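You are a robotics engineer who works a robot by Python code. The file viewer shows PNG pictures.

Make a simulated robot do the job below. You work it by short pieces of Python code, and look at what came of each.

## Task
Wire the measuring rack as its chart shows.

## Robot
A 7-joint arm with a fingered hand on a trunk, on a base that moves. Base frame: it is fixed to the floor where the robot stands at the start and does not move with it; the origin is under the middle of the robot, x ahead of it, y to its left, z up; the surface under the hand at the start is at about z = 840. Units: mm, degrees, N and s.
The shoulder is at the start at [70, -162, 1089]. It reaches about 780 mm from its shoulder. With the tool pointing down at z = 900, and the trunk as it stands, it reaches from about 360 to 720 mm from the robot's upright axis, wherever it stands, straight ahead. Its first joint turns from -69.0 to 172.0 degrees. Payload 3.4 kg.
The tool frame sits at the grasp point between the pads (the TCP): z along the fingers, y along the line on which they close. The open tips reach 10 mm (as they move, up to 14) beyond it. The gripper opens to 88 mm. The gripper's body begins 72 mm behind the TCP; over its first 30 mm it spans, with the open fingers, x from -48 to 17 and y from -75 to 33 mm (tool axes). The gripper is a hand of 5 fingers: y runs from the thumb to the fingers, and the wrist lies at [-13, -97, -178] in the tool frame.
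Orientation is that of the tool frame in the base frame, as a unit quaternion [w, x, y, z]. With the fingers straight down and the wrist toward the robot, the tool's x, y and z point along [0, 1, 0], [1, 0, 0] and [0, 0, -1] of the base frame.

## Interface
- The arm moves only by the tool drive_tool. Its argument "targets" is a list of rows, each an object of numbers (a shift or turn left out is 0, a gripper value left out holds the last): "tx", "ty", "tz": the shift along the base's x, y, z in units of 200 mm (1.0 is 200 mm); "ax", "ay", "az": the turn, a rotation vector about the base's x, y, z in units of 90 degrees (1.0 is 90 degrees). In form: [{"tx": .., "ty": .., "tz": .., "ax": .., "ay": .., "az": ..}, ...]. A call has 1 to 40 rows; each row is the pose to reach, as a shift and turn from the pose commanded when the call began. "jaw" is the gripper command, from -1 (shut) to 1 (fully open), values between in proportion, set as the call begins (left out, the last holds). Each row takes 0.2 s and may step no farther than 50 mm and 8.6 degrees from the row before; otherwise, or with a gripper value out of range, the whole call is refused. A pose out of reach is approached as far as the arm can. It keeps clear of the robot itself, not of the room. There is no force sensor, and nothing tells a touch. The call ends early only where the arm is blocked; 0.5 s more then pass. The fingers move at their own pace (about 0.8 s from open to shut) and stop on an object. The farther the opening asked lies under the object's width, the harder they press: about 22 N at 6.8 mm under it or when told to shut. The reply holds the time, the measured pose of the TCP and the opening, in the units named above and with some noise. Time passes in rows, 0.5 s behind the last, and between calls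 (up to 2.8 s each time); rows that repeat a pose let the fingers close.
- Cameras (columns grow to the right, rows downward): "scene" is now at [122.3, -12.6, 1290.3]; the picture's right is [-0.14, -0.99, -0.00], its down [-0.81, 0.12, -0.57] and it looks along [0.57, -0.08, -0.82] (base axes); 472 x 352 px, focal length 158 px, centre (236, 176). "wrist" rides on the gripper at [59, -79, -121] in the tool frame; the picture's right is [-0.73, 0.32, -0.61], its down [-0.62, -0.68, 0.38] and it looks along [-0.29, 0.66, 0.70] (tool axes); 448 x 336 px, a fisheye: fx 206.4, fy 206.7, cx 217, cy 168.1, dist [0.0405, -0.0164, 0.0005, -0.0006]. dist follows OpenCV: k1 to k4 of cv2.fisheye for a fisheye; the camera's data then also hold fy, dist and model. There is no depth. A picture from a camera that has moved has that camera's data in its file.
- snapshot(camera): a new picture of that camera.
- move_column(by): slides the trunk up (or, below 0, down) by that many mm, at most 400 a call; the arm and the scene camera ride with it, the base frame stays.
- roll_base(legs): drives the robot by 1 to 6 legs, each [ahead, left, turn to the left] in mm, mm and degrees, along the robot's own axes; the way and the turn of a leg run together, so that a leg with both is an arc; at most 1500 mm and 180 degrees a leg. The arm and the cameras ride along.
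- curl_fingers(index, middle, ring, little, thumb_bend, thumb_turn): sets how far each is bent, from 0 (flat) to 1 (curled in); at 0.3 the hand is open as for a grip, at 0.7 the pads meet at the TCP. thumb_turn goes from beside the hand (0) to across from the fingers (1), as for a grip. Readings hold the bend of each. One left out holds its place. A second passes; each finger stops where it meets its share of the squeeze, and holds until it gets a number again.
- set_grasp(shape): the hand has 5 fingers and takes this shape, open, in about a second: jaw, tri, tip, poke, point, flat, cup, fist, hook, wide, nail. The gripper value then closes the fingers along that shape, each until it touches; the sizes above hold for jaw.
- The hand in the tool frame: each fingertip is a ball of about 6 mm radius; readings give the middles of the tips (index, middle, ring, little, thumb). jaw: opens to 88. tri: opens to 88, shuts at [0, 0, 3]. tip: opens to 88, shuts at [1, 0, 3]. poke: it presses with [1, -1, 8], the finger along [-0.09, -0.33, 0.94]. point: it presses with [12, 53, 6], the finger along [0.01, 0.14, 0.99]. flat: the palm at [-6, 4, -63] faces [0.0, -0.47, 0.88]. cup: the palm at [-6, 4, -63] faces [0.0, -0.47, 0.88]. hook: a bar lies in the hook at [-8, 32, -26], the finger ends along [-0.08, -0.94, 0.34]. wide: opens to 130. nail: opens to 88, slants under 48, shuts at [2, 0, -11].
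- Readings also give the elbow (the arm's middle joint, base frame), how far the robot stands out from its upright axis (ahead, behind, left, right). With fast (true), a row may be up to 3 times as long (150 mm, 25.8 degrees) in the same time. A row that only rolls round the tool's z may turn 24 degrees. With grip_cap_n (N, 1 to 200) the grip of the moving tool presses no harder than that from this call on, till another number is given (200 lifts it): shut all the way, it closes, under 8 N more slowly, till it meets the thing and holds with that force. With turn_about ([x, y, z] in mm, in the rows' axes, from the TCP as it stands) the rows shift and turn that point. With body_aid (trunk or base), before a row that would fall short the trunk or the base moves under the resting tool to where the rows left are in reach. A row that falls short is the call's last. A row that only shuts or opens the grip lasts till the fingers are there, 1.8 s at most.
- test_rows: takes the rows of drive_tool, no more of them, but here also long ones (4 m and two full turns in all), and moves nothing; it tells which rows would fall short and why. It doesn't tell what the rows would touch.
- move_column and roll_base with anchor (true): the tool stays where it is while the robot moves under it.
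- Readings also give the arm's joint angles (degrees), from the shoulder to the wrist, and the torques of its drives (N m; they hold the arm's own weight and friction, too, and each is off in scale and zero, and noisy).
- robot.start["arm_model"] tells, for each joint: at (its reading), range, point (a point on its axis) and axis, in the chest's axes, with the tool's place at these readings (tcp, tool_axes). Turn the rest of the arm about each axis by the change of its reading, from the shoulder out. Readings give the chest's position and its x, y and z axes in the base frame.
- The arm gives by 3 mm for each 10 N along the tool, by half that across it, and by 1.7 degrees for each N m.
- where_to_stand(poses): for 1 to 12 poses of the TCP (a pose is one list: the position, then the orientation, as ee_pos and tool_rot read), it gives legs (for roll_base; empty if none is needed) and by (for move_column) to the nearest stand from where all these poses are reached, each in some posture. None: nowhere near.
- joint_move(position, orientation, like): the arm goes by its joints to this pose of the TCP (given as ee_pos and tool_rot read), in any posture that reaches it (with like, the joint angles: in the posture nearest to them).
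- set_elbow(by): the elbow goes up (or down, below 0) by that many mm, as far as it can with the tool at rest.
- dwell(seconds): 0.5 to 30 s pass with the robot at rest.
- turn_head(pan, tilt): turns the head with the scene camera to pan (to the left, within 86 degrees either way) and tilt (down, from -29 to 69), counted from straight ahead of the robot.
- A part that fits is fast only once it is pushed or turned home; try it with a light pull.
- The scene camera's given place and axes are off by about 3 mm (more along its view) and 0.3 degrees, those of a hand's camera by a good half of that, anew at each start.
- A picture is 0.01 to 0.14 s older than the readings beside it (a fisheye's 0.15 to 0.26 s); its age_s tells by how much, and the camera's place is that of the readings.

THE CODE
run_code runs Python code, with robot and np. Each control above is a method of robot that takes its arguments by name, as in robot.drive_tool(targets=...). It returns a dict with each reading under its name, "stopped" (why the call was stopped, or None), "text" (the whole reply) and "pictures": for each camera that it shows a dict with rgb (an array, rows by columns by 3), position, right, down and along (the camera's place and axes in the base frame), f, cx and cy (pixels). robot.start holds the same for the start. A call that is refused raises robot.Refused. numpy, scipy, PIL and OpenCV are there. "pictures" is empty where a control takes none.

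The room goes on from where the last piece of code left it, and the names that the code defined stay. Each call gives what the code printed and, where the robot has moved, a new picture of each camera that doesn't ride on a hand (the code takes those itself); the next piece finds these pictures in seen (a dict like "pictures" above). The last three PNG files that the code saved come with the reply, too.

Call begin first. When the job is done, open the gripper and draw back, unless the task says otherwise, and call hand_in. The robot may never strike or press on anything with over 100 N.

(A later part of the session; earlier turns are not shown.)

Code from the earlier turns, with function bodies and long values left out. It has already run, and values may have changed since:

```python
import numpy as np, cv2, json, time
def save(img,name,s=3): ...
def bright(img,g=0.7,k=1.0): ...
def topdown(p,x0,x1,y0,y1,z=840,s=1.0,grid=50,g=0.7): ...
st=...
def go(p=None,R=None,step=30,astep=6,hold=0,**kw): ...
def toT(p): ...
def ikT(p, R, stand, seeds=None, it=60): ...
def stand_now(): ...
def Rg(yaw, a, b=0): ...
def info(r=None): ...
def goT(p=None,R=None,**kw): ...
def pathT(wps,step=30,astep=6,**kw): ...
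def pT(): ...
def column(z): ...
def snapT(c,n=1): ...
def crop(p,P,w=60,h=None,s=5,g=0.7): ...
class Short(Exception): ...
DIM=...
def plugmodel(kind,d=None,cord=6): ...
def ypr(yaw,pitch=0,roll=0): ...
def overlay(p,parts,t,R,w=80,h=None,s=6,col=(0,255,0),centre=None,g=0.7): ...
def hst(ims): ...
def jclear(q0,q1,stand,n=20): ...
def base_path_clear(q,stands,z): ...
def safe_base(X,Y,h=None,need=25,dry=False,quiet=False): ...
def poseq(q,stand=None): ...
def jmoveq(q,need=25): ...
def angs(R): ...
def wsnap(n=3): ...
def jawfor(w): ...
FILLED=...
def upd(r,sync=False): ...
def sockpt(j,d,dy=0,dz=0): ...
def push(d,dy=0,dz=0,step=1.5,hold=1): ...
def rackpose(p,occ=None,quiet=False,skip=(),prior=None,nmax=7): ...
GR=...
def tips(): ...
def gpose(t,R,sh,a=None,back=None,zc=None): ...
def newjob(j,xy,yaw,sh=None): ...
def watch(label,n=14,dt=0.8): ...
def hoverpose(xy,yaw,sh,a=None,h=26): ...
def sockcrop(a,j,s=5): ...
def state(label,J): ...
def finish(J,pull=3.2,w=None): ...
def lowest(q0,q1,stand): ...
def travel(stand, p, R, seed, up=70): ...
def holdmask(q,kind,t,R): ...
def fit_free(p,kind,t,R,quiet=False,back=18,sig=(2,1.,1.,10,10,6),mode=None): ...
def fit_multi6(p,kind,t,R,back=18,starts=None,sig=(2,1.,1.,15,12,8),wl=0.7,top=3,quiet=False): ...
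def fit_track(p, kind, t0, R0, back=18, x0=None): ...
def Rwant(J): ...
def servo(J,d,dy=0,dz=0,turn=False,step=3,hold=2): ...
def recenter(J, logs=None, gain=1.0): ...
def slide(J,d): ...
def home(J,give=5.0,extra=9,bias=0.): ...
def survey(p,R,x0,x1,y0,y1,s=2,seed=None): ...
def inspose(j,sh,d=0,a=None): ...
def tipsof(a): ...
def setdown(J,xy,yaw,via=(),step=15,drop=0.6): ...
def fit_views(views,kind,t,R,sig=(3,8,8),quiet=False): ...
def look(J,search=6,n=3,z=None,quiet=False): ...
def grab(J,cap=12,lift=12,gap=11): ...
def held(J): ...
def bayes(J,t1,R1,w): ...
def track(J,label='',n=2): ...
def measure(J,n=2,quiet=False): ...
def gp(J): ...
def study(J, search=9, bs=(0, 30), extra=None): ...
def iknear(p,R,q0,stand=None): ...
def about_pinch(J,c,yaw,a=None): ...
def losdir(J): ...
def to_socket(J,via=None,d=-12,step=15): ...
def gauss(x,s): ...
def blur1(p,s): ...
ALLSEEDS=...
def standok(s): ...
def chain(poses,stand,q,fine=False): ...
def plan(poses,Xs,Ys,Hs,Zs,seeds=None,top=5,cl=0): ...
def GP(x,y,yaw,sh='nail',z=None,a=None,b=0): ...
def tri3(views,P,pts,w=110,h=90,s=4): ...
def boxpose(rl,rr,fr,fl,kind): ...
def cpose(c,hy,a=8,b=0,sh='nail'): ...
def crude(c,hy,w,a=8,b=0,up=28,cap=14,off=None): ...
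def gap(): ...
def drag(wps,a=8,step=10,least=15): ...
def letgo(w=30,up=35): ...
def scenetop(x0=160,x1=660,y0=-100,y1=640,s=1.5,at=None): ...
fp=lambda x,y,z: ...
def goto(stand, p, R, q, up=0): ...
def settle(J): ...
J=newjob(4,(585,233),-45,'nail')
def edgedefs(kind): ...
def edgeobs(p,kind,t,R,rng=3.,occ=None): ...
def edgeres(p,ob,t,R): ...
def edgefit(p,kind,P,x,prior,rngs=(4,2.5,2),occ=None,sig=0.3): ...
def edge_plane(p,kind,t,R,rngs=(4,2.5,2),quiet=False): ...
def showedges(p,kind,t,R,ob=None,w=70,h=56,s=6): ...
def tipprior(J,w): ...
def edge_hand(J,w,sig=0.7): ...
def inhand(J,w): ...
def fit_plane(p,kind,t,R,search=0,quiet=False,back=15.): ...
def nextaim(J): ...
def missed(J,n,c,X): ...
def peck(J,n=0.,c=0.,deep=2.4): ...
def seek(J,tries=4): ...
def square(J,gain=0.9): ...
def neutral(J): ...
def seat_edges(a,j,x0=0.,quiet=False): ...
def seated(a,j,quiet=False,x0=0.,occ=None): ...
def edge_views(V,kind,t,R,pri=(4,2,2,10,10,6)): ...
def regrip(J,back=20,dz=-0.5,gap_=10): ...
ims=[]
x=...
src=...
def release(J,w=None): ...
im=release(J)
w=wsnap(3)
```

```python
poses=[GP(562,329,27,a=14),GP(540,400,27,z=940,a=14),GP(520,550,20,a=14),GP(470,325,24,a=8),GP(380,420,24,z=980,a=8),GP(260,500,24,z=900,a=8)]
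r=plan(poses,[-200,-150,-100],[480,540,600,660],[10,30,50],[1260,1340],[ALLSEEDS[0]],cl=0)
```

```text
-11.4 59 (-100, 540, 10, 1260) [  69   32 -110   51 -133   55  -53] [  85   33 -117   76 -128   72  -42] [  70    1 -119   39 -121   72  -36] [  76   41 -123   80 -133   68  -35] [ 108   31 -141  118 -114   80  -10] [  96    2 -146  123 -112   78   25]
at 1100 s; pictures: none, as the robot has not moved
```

```python
poses=[GP(562,329,27,a=22),GP(540,400,27,z=940,a=22),GP(510,550,25,a=22)]
r=plan(poses,[-200,-150,-100],[480,540,600,660,705],[10,30,50],[1260,1340],[ALLSEEDS[0]],cl=0)
poses2=[GP(470,325,24,a=20),GP(380,420,24,z=980,a=20),GP(260,500,24,z=900,a=20)]
r2=plan(poses2,[-300,-250,-200,-150],[480,540,600,660,705],[10,30,50],[1260,1340,1420],[ALLSEEDS[0]],cl=0)
```

```text
16.4 55 (-150, 480, 50, 1340) [  39   58 -102   38 -132   32  -28] [  55   74  -99   77 -142   59  -23] [  54   41 -106   48 -134   61  -16]
15.9 55 (-200, 480, 50, 1260) [  49   65  -97   41 -124   38  -47] [  64   77  -94   73 -135   63  -41] [  63   48 -104   52 -131   65  -27]
15.0 55 (-100, 540, 30, 1340) [  51   51 -108   51 -147   40  -25] [  65   60 -108   84 -148   65  -24] [  60   28 -116   58 -140   66  -12]
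14.4 55 (-100, 705, 10, 1260) [  62   45 -103   38 -130   30  -65] [  75   58 -103   78 -141   57  -52] [  70   36 -113   76 -147   67  -26]
13.9 55 (-100, 600, 30, 1340) [  47   54 -105   44 -146   31  -29] [  60   68 -102   83 -150   59  -28] [  58   38 -112   66 -146   65  -11]
3.0 57 (-250, 660, 50, 1260) [ 25  71 -93  25 -81  18 -81] [  42  109  -88  102 -137   53  -29] [  33   97  -94  124 -157   74    5]
1.0 57 (-200, 660, 50, 1260) [  21   84  -94   56 -136   20  -21] [  24  114  -83  114 -146   50  -11] [  20   96  -89  132 -163   80   15]
0.2 57 (-200, 540, 10, 1260) [  68   32 -111   51 -137   52  -44] [  96   37 -126  100 -128   80  -20] [  94   12 -143  111 -125   80   17]
0.0 57 (-150, 480, 30, 1420) [  44   31 -114   29 -138   38  -20] [  69   47 -124   98 -145   80    3] [  63   18 -140   91 -135   81   30]
-10.8 57 (-200, 480, 10, 1260) [  70   25 -113   50 -135   57  -40] [  99   25 -130   96 -121   78  -15] [  94    1 -142  103 -116   78   16]
at 1100 s; pictures: none, as the robot has not moved
```

```python
src='''
def goto(stand,p,R,q,up=0):
    # empty hand: go to a stand, and to pose p,R (at least 950 high) in the posture near q
    if pT()[2]<950: goT([min(pT()[0],540),pT()[1],950],quiet=True,step=25)
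    p=np.array(p,float); p[2]=max(p[2],950)+up
    q1=ikT(p,R,stand,[np.array(q,float)])[0]; q2,e,m=iknear(p,R,q,stand)
    if e<1.5 and m>6: q1=q2
    elif ikT(p,R,stand,[np.array(q,float)])[1]>1.5: raise Short('no ik')
    s=stand_now(); low=min(lowest(st.q,q1,s),poseq(q1)[0][2]); zc=float(np.clip(max(s[3]+(1010-low),stand[3]+70),s[3],1445))
    if zc>s[3]+5: upd(robot.move_column(by=zc-s[3]),True)
    import io,contextlib
    with contextlib.redirect_stdout(io.StringIO()):
        s=stand_now(); ok=jclear(st.q,q1,s)[0][0]>30 and base_path_clear(q1,[s[:3],[stand[0],stand[1],s[2]],stand[:3]],s[3])[0]>15
        if ok: jmoveq(q1); safe_base(*stand[:3],quiet=True,need=15)
        else: safe_base(*stand[:3],quiet=True,need=15); jmoveq(q1)
        column(stand[3])
    print('stand',stand_now().round(),'tcp',pT().round(),'q',st.q.round())
'''
exec(src); open('lib43.py','w').write(src)
goto((-100,600,30,1340),*GP(520,310,27,a=25),[55,60,-105,70,-148,45,-25])
J=newjob(12,(577,337),25); J.hy=None
V=[]
for pr in (GP(535,325,15,z=925,a=25,b=25),GP(530,310,20,z=915,a=28)):
    goT(*pr,step=20,hold=3,quiet=True); V.append(rackpose(wsnap(3),quiet=True))
t,R=fit_plane(V[0],'pwr',J.t,J.R,9); J.t,J.R=fit_views(V,'pwr',t,R); J.a=V[-1]
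save(hst([overlay(a,plugmodel('pwr'),J.t,J.R,110,90,4) for a in V]),'fit.png',1)
```

```text
stand [-100.  595.   30. 1336.] tcp [522. 304. 947.] q [  57.   82. -102.   88. -156.   49.  -26.]
fit pwr [575.7 338.3 846. ] [26.4  0.   0. ] rms 7.8
views [575.6 338.4 846.1] [27.2  2.1  0. ] pinch z 845.4
at 1113 s; pictures: scene, fit.png
```

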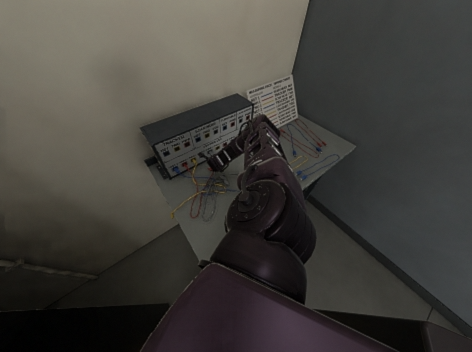

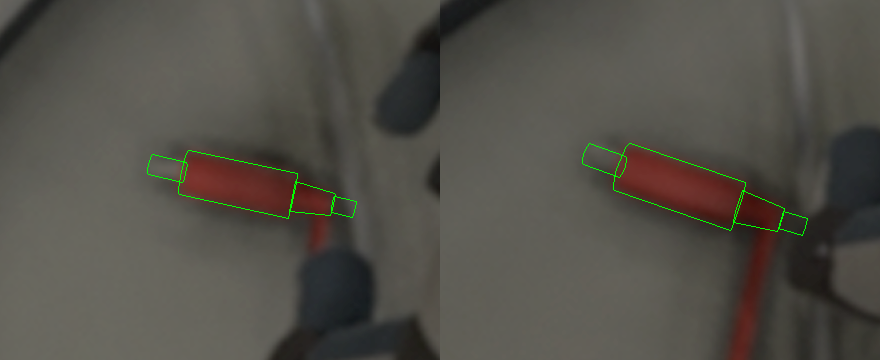

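```python
c=J.t+J.R@[-16,0,0]; c[2]=846.2
ims=crude(c,27,24,a=16,up=45,cap=12)
try:
    drag([(c+[0,4,30],27),([545,375,925],30),([520,450,935],35),([500,530,900],40)],a=16,step=10)
except Short as e: print(e)
w=wsnap(2); save(hst(ims+[cv2.resize(bright(w['rgb']),None,fx=1.4,fy=1.4)]),'fit.png',1)
```

```text
off [-0.9  0.7 -1.6] ix [2.5, 5.6, -10.1] th [0.7, -11.9, -11.2] d 17.6 w 3.8
[561. 335. 876.] gap 17.6 err [ 0.8 -0.1 -0.5]
[545 375 925] gap 17.6 err [-0.8  1.1  1.3]
[520 450 935] gap 17.6 err [0.7 0.2 0.1]
[500 530 900] gap 17.6 err [ 1.8 -0.3 -0.5]
at 1127 s; pictures: scene, fit.png
```

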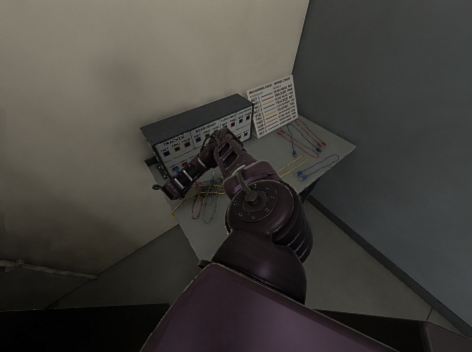

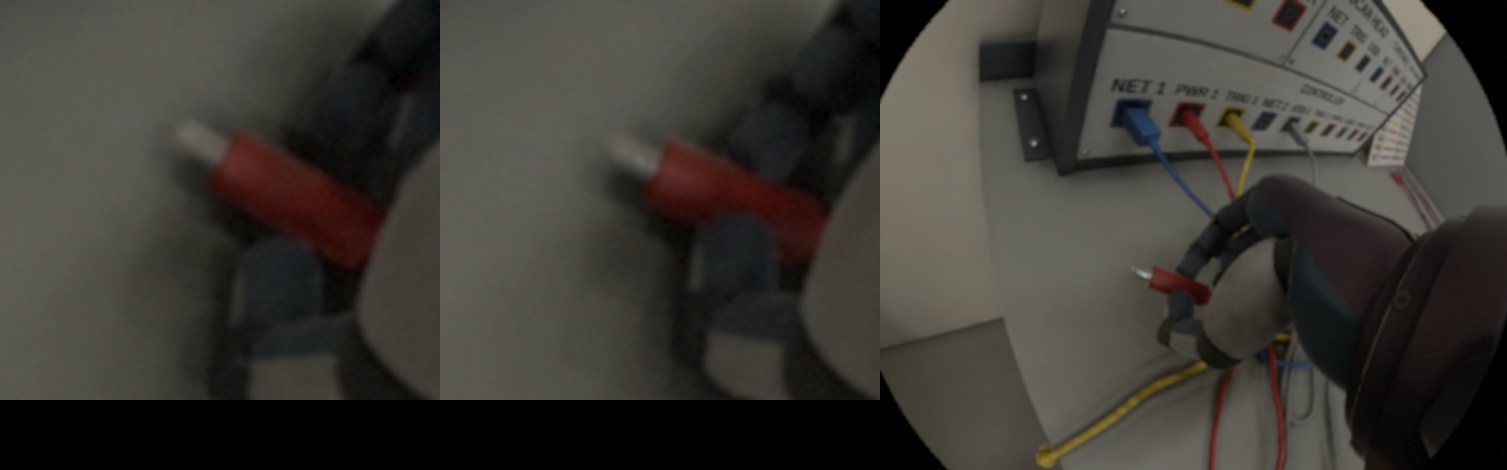

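```python
drag([([525,555,865],35),([530,552,847],30)],a=16,step=8)
letgo(26,60)
goT(*cpose([420,470,965],10,20,15),step=25,hold=2,quiet=True); wa=rackpose(wsnap(3),quiet=True)
goT(*cpose([360,350,965],10,20,15),step=25,hold=2,quiet=True); wb=rackpose(wsnap(3),quiet=True)
save(hst([topdown(wa,380,640,330,640,z=850,s=2.8),topdown(wb,330,590,180,520,z=850,s=2.8)]),'top.png',1); info()
```

```text
[525 555 865] gap 17.6 err [ 0.2  1.9 -1.3]
[530 552 847] gap 17.6 err [-0.2  0.7  1.3]
t 1138.5 posT [362.5 348.5 953.9] err [ 0.8 -1.   0.5] rerr [ 0.  -0.   0.1] q [  64   94 -114  122 -150   64   -5] elb [ 195  223 1322] w 26.6 chz 1336.3
at 1139 s; pictures: scene, top.png
```

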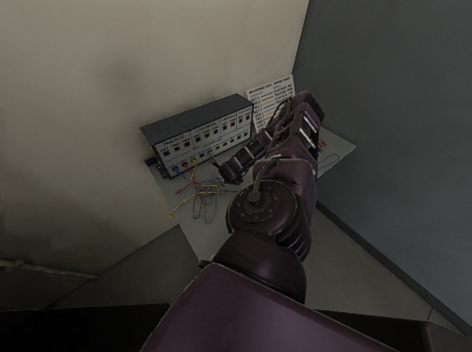

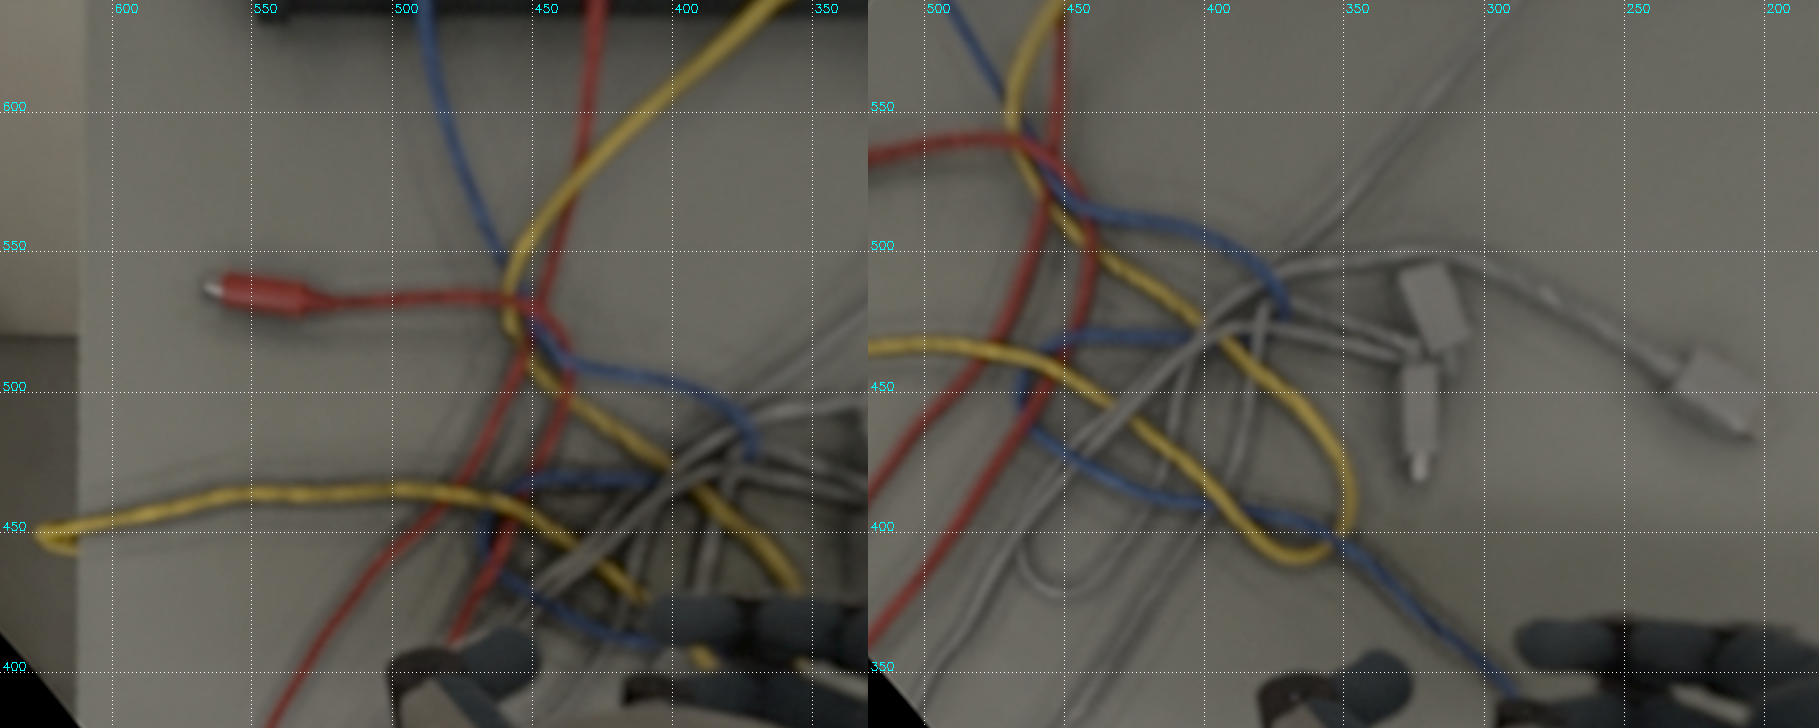

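```python
V=[]
for pr in (GP(440,300,20,z=895,a=20,b=28),GP(440,300,20,z=885,a=22)):
    goT(*pr,step=20,hold=3,quiet=True); V.append(rackpose(wsnap(3),quiet=True))
t,R=edge_plane(V[0],'usb',np.array([493,323,845.5]),ypr(20),rngs=(6,4,2.5,2)); t,R,x=edge_views(V,'usb',t,R); print(t.round(1),angs(R).round(1))
save(hst([showedges(a,'usb',t,R,o,130,110,4) for a,o in zip(V,st.obs)]),'fit.png',1)
```

```text
edges [490.9 324.7 845.5] [22.3  0.   0. ] n 42 mad 29
[491.  324.4 847. ] [21.3 -0.9 -1.3]
at 1142 s; pictures: scene, fit.png
```

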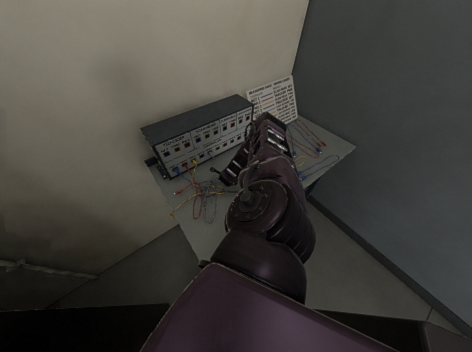

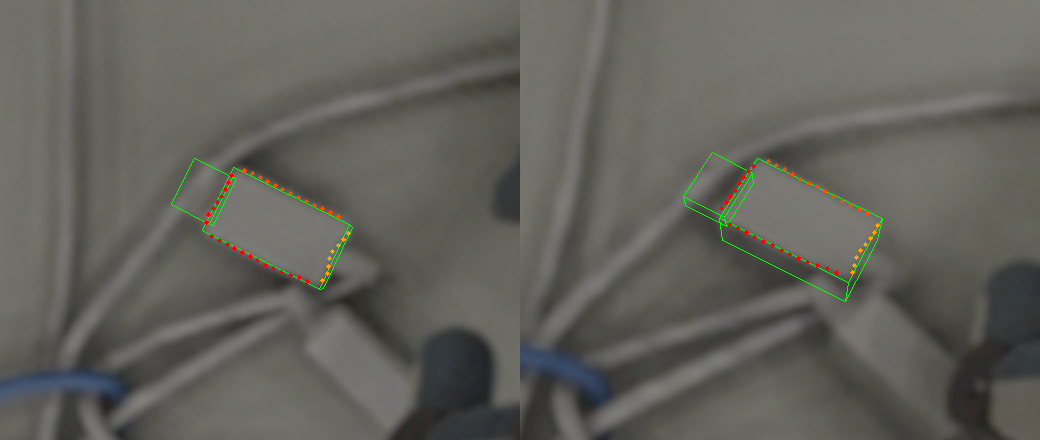

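```python
c=t+R@[-10,0,0]; c[2]=847.3
ims=crude(c,21,23,a=14,up=30,cap=14)
try:
    drag([(c+[-10,-8,1],21),(c+[-14,-10,30],21),([450,340,930],21),([410,390,980],21)],a=14,step=8)
except Short as e: print(e)
s=scenetop(200,660,150,640,1.6,at=[420,380,850])
w=wsnap(2); save(hst(ims+[cv2.resize(bright(w['rgb']),None,fx=1.6,fy=1.6)]),'fit.png',1); save(crop(snapT('scene',4),np.array([420,400,880.]),120,100,7),'crop.png',1)
```

```text
off [-0.9 -0.  -0.6] ix [2.3, 10.2, -9.9] th [2.6, -15.1, -11.8] d 25.4 w 11.6
[472. 313. 848.] gap 24.8 err [2.  0.7 0.5]
[468. 311. 877.] gap 24.8 err [ 1.8 -0.4  0.4]
[450 340 930] gap 24.8 err [ 0.8 -0.2 -0.5]
[410 390 980] gap 24.8 err [ 1.6 -0.8 -0.1]
at 1158 s; pictures: scene, fit.png, crop.png
```

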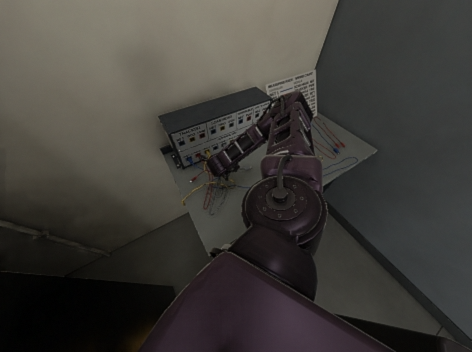

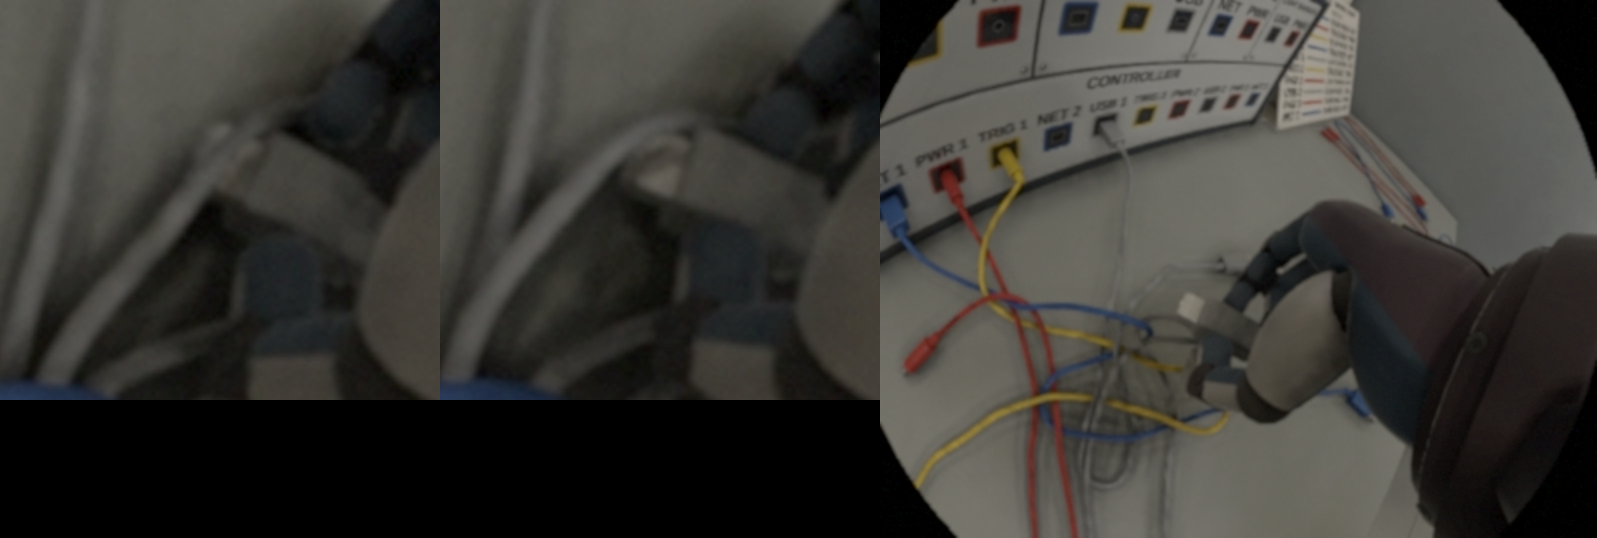

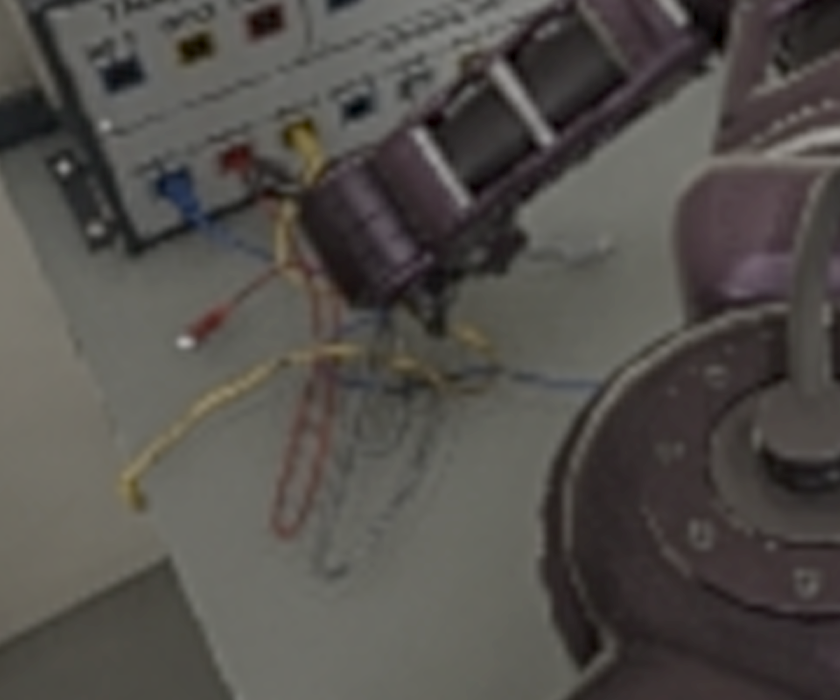

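```python
upd(robot.move_column(by=70),True)
safe_base(-230,660,30,need=15); print(gap())
print(plan([cpose([300,470,1050],21,14),cpose([230,400,950],10,20),cpose([215,330,847],0,20)],[-330,-280,-230],[560,610,660],[10,30],[1300,1405],[st.q],top=4)[:0])
w=wsnap(2); save(bright(w['rgb']),'wrist.png',2); save(crop(snapT('scene',4),np.array([380,420,900.]),120,100,7),'crop.png',1)
```

```text
base [-232.   663.8   30.1]
t 1161.5 posT [ 288.1  452.3 1037.6] err [0. 0. 0.] rerr [0. 0. 0.] q [  81   80 -126  117 -146   81  -17] elb [ 126  341 1378] w 10.4 chz 1406.1
24.824584588669357
11.4 58 (-330, 660, 10, 1405) [  82   37 -119   74 -129   69  -38] [  66   43 -119   76 -144   65  -15] [  48   30 -114   33 -135   45  -20]
9.9 58 (-330, 610, 10, 1405) [  83   29 -122   72 -125   71  -35] [  69   36 -123   76 -140   69  -10] [  50   27 -117   39 -136   52  -14]
9.4 58 (-330, 660, 30, 1405) [  75   68 -111   88 -135   72  -34] [  54   68 -110   86 -148   63   -6] [  37   53 -109   49 -138   44   -4]
8.6 58 (-330, 560, 10, 1405) [  83   21 -124   68 -121   72  -32] [  70   29 -126   75 -135   71   -7] [  51   22 -119   40 -134   57  -12]
[]
at 1162 s; pictures: scene, wrist.png, crop.png
```

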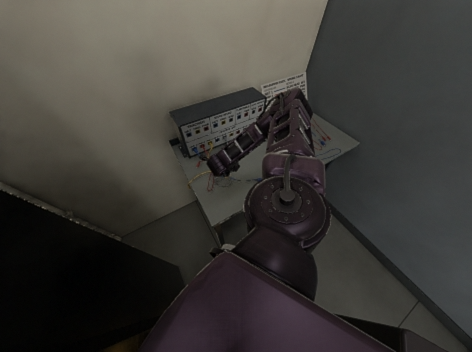

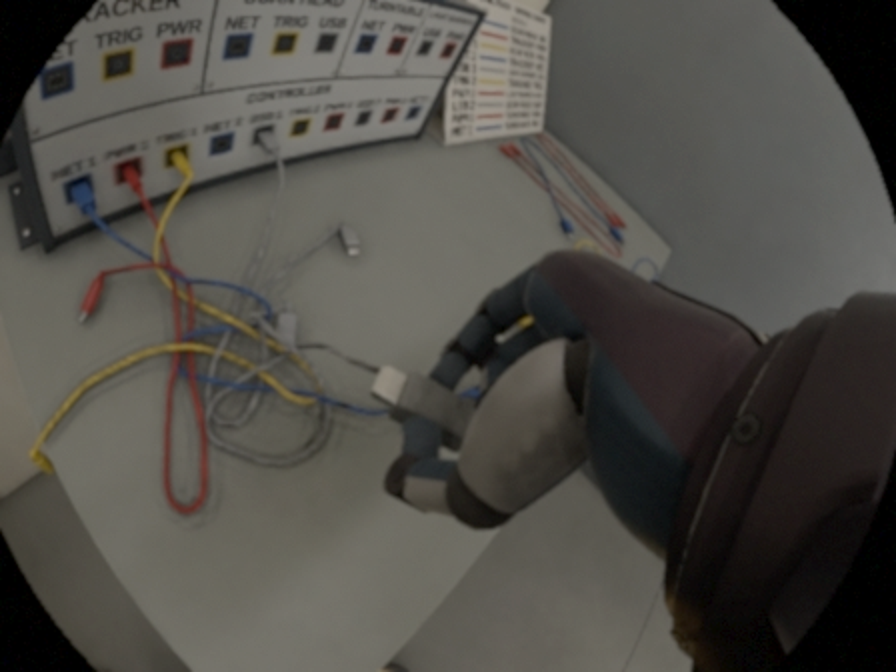

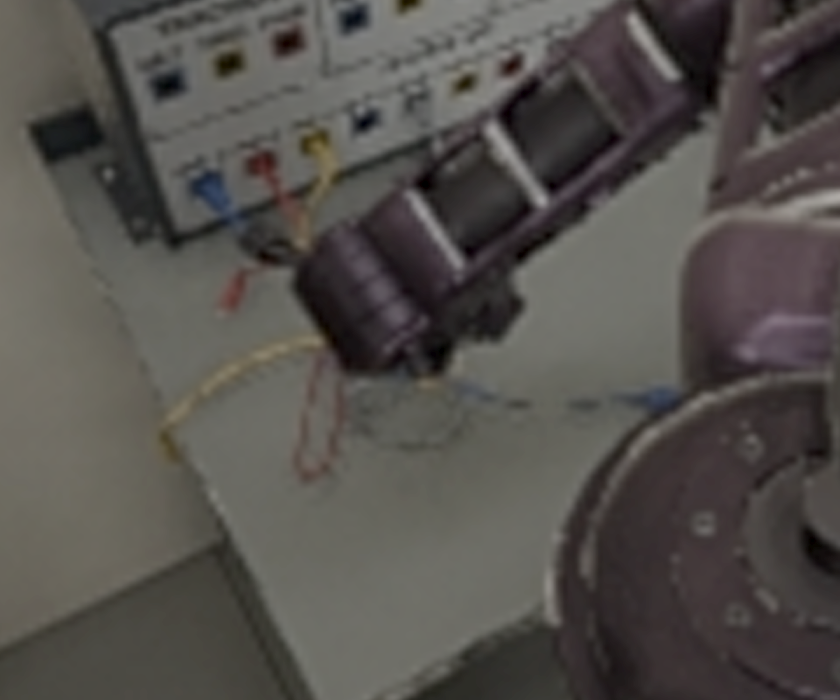

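```python
w=wsnap(5); P=np.array([440,385,860.])
im=crop(w,P,110,110,9,1.0).astype(float); save(np.clip((im-12)*2.6,0,255).astype(np.uint8),'crop.png',1)
save(topdown(w,300,560,250,540,z=852,s=3.5),'top.png',1)
```

```text
at 1162 s; pictures: crop.png, top.png
```

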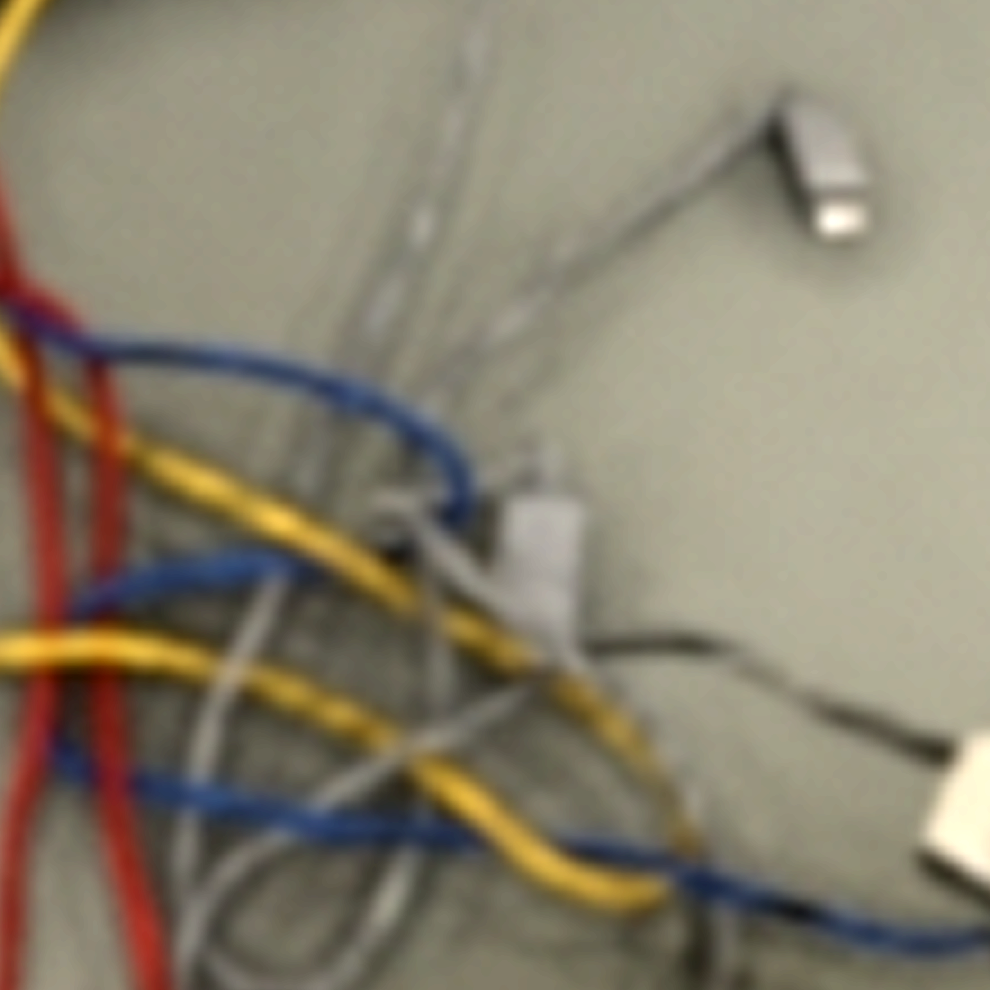

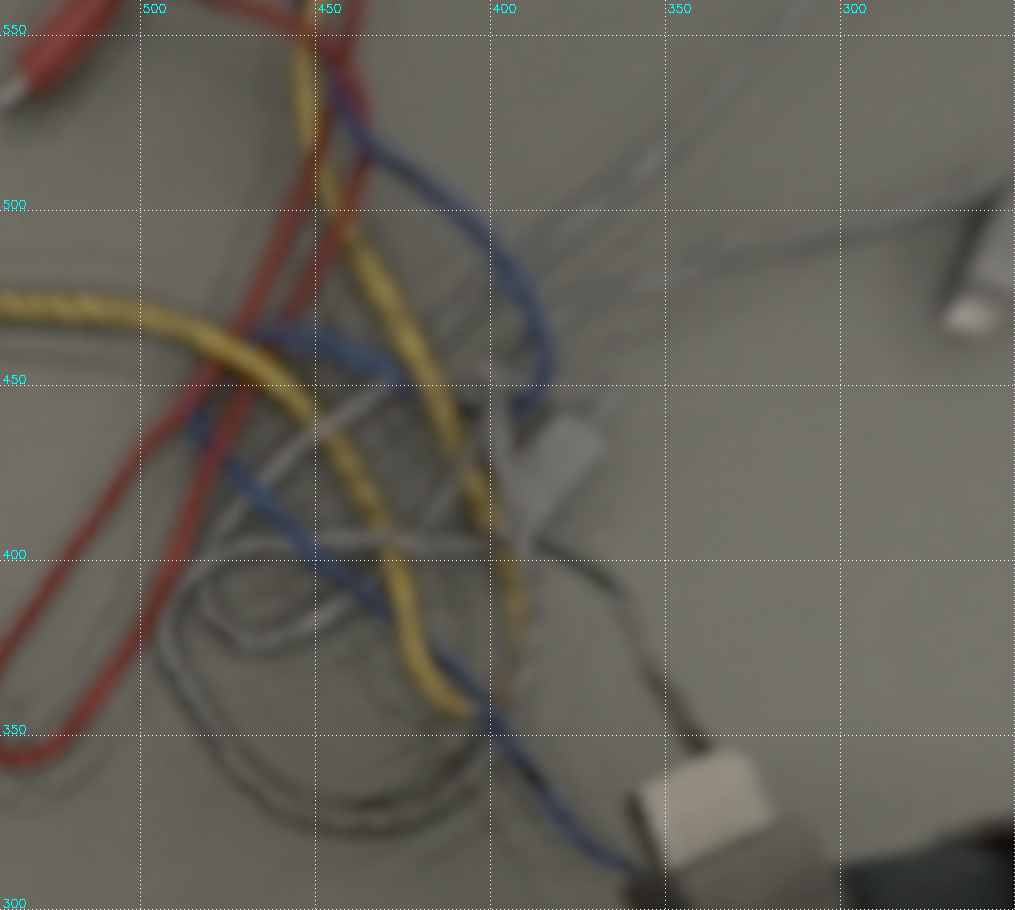

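```python
safe_base(-430,660,30,need=15,quiet=True); upd(robot.move_column(by=-70),True); print(gap(),pT(),toT(st.mp-st.p))
w=wsnap(3); s=snapT('scene',5)
save(bright(w['rgb']),'wrist.png',2); save(crop(s,np.array([350,430,860.]),100,90,9),'crop.png',1)
```

```text
25.079274311670186 [ 89.82 451.46 970.5 ] [0. 0. 0.]
at 1166 s; pictures: scene, wrist.png, crop.png
```

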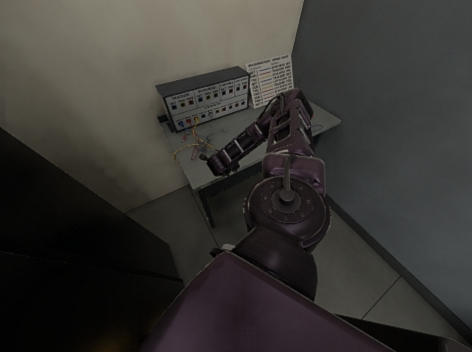

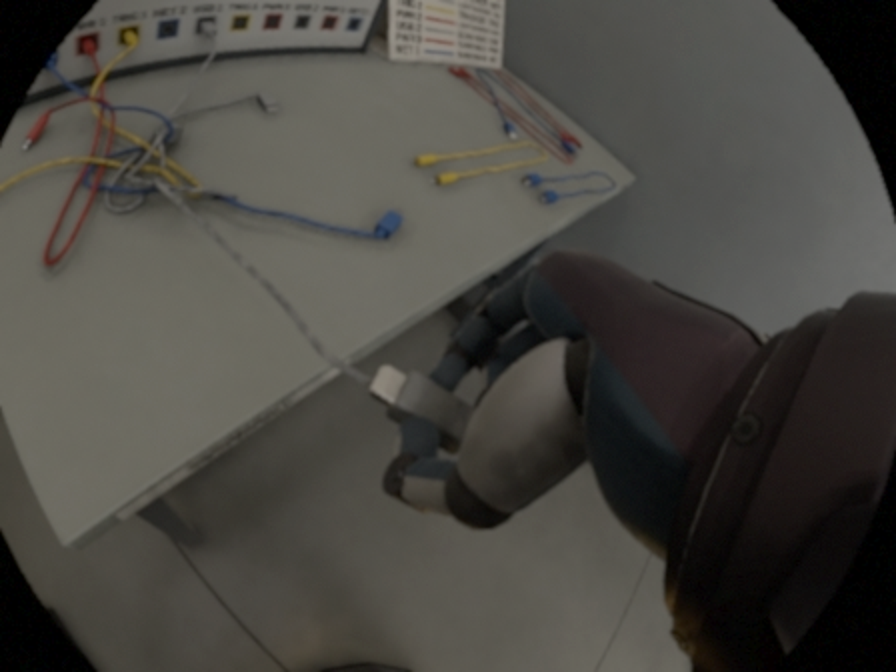

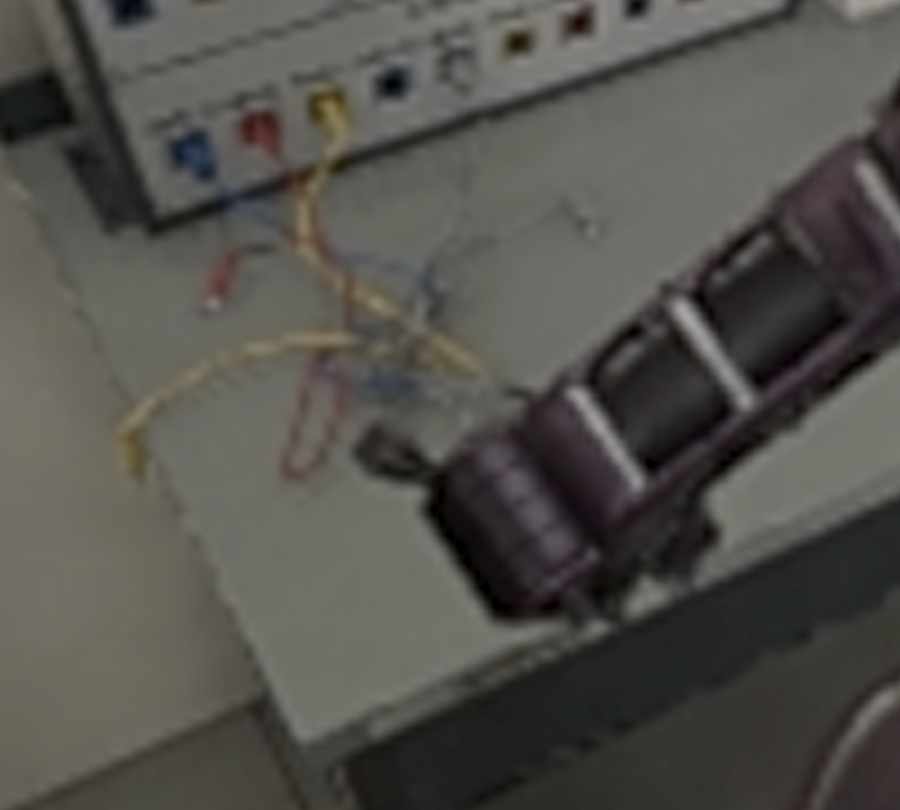

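```python
w=wsnap(6); P=np.array([400,390,860.])
im=crop(w,P,90,76,12,1.0).astype(float); save(np.clip((im-12)*2.6,0,255).astype(np.uint8),'crop.png',1); print(st.last['joint torques'])
```

```text
[4.72, 0.68, 2.38, 0.69, -0.55, 0.22, 0.12]
at 1166 s; pictures: crop.png
```

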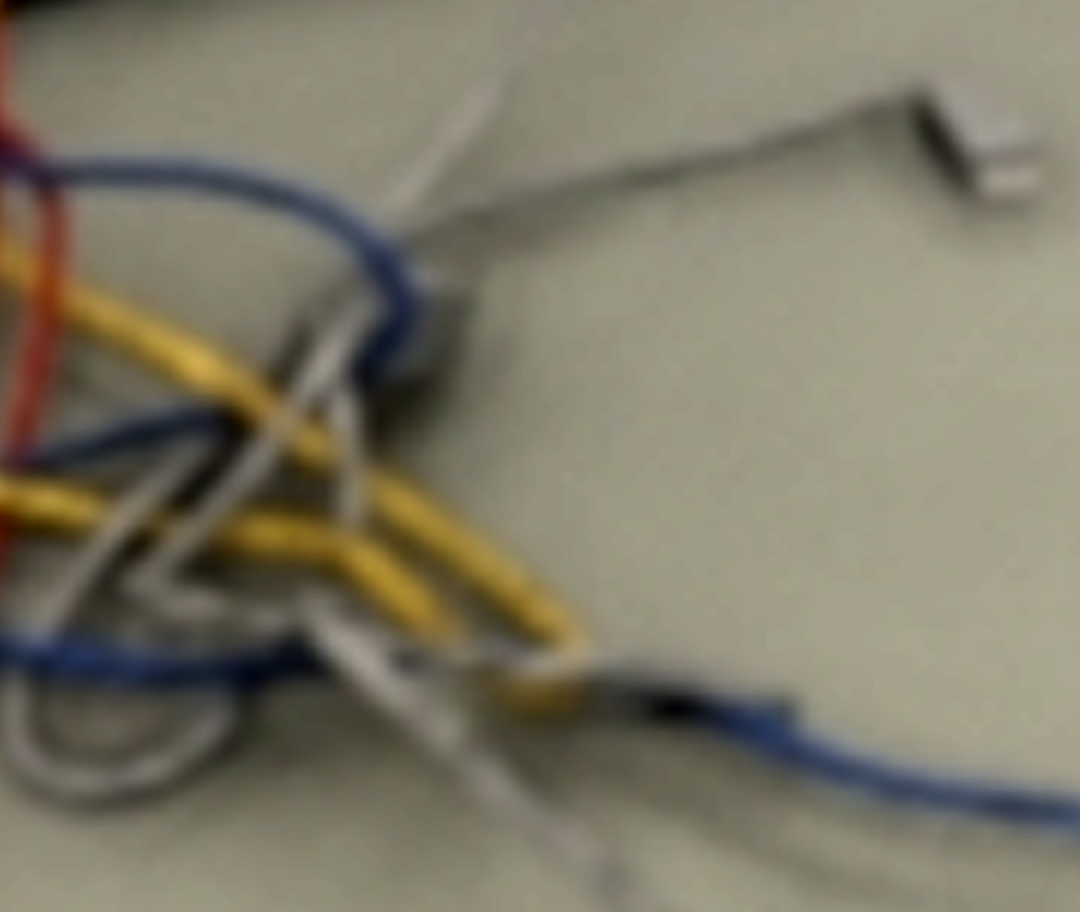

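```python
ims=[]
for X in (-510,-590):
    safe_base(X,660,30,need=15,quiet=True); print(gap(),pT().round(),st.last['joint torques'])
    w=wsnap(5); im=crop(w,np.array([380,390,860.]),100,80,7,1.0).astype(float); ims.append(np.clip((im-12)*2.6,0,255).astype(np.uint8))
    if gap()<20: break
save(hst(ims),'crop.png',1)
```

```text
25.079274311670186 [  9. 445. 970.] [5.2, 1.53, 2.39, 0.93, -0.28, 0.4, 0.03]
25.360205046489668 [-76. 450. 970.] [4.86, 0.69, 2.13, 0.95, 0.06, 0.35, 0.0]
at 1171 s; pictures: scene, crop.png
```

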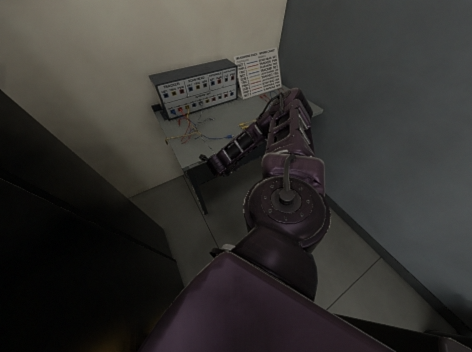

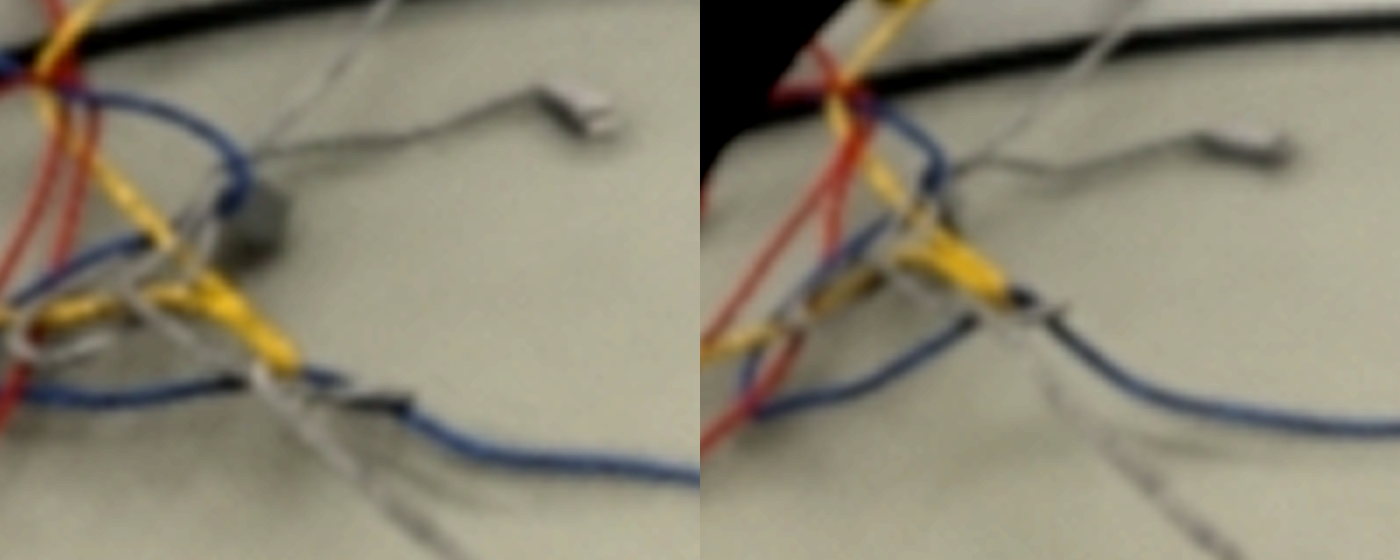

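```python
safe_base(-340,690,30,need=15,quiet=True); print(pT())
try:
    drag([([215,540,930],15),([235,555,870],10),([235,555,847.5],10)],a=18,step=12)
except Short as e: print(e)
letgo(28,70); info()
safe_base(-230,620,30,need=15,quiet=True)
V=[]
for pr in (GP(330,400,0,z=945,a=22,b=22),GP(380,380,0,z=935,a=25)):
    try: goT(*pr,step=20,hold=3,quiet=True)
    except Short as e: print(e)
    V.append(rackpose(wsnap(4),quiet=True))
save(topdown(V[0],290,560,240,560,z=855,s=3.4),'top.png',1); save(bright(V[1]['rgb']),'wrist.png',2)
```

```text
[172.13 473.04 967.8 ]
[215 540 930] gap 25.3 err [ 0.3 -0.4  1.1]
[235 555 870] gap 24.5 err [-3.   1.5  0.8]
[235. 555. 848.] gap 24.5 err [ 1.2 -0.8  2.1]
t 1181.0 posT [236.4 551.3 909.1] err [-0.2 -0.5  2.8] rerr [-0.  -0.1  0. ] q [  72   54 -120   90 -135   78   -4] elb [  77  468 1258] w 28.6 chz 1336.6
at 1186 s; pictures: scene, top.png, wrist.png
```

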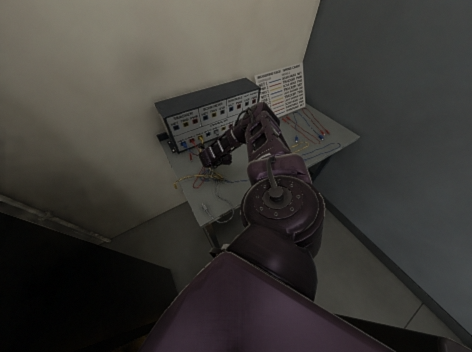

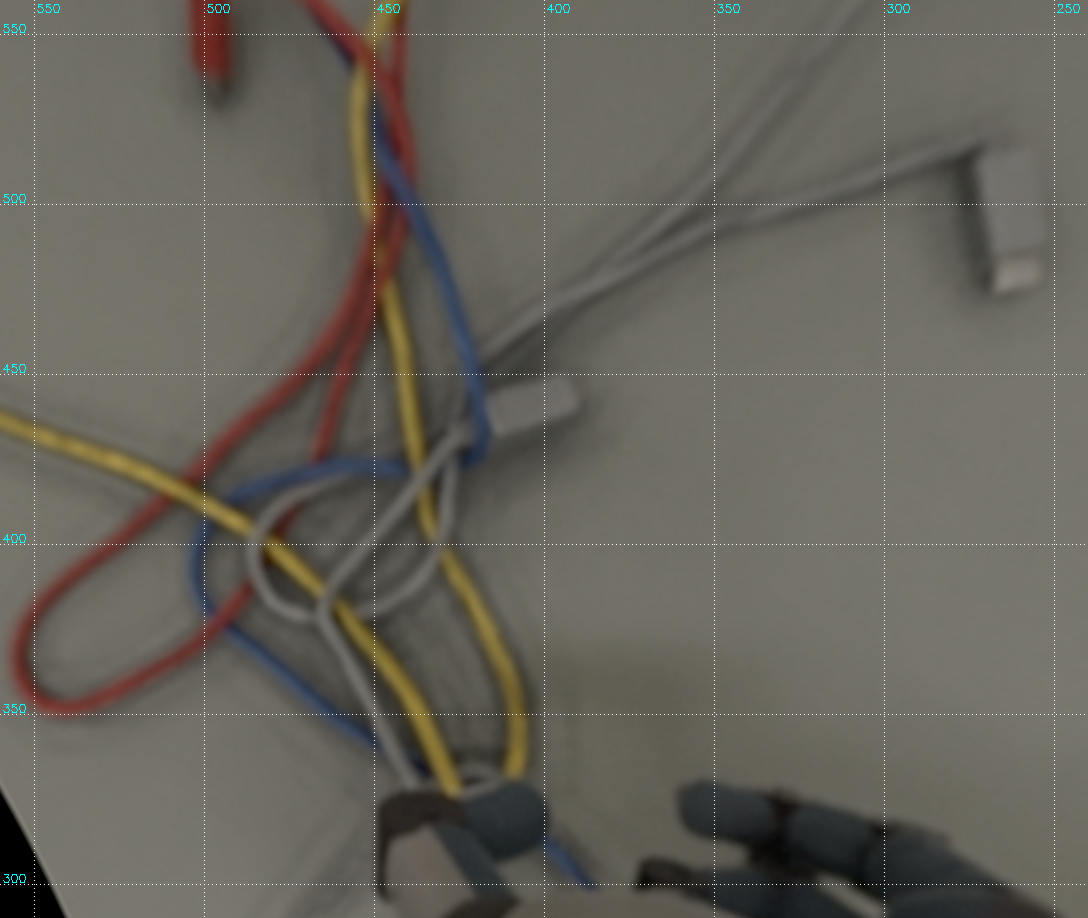

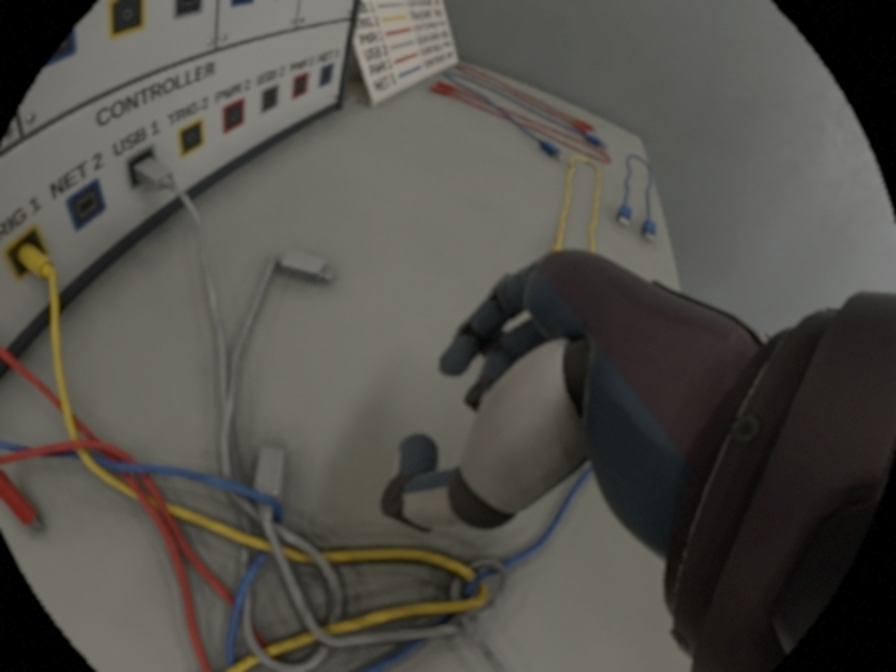

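```python
safe_base(-330,620,30,need=15,quiet=True); V=[]
for pr in (GP(265,385,0,z=905,a=15,b=20),GP(255,430,20,z=900,a=25,b=0)):
    try: goT(*pr,step=20,hold=3,quiet=True)
    except Short as e: print(e)
    V.append(rackpose(wsnap(4),quiet=True))
en=lambda im:np.clip((im.astype(float)-25)*1.9,0,255).astype(np.uint8)
save(hst([en(topdown(v,260,470,340,520,z=856,s=4.5,grid=0)) for v in V]),'top.png',1)
s=snapT('scene',5); save(crop(s,np.array([350,400,860.]),130,100,7),'crop.png',1)
```

```text
at 1191 s; pictures: scene, top.png, crop.png
```

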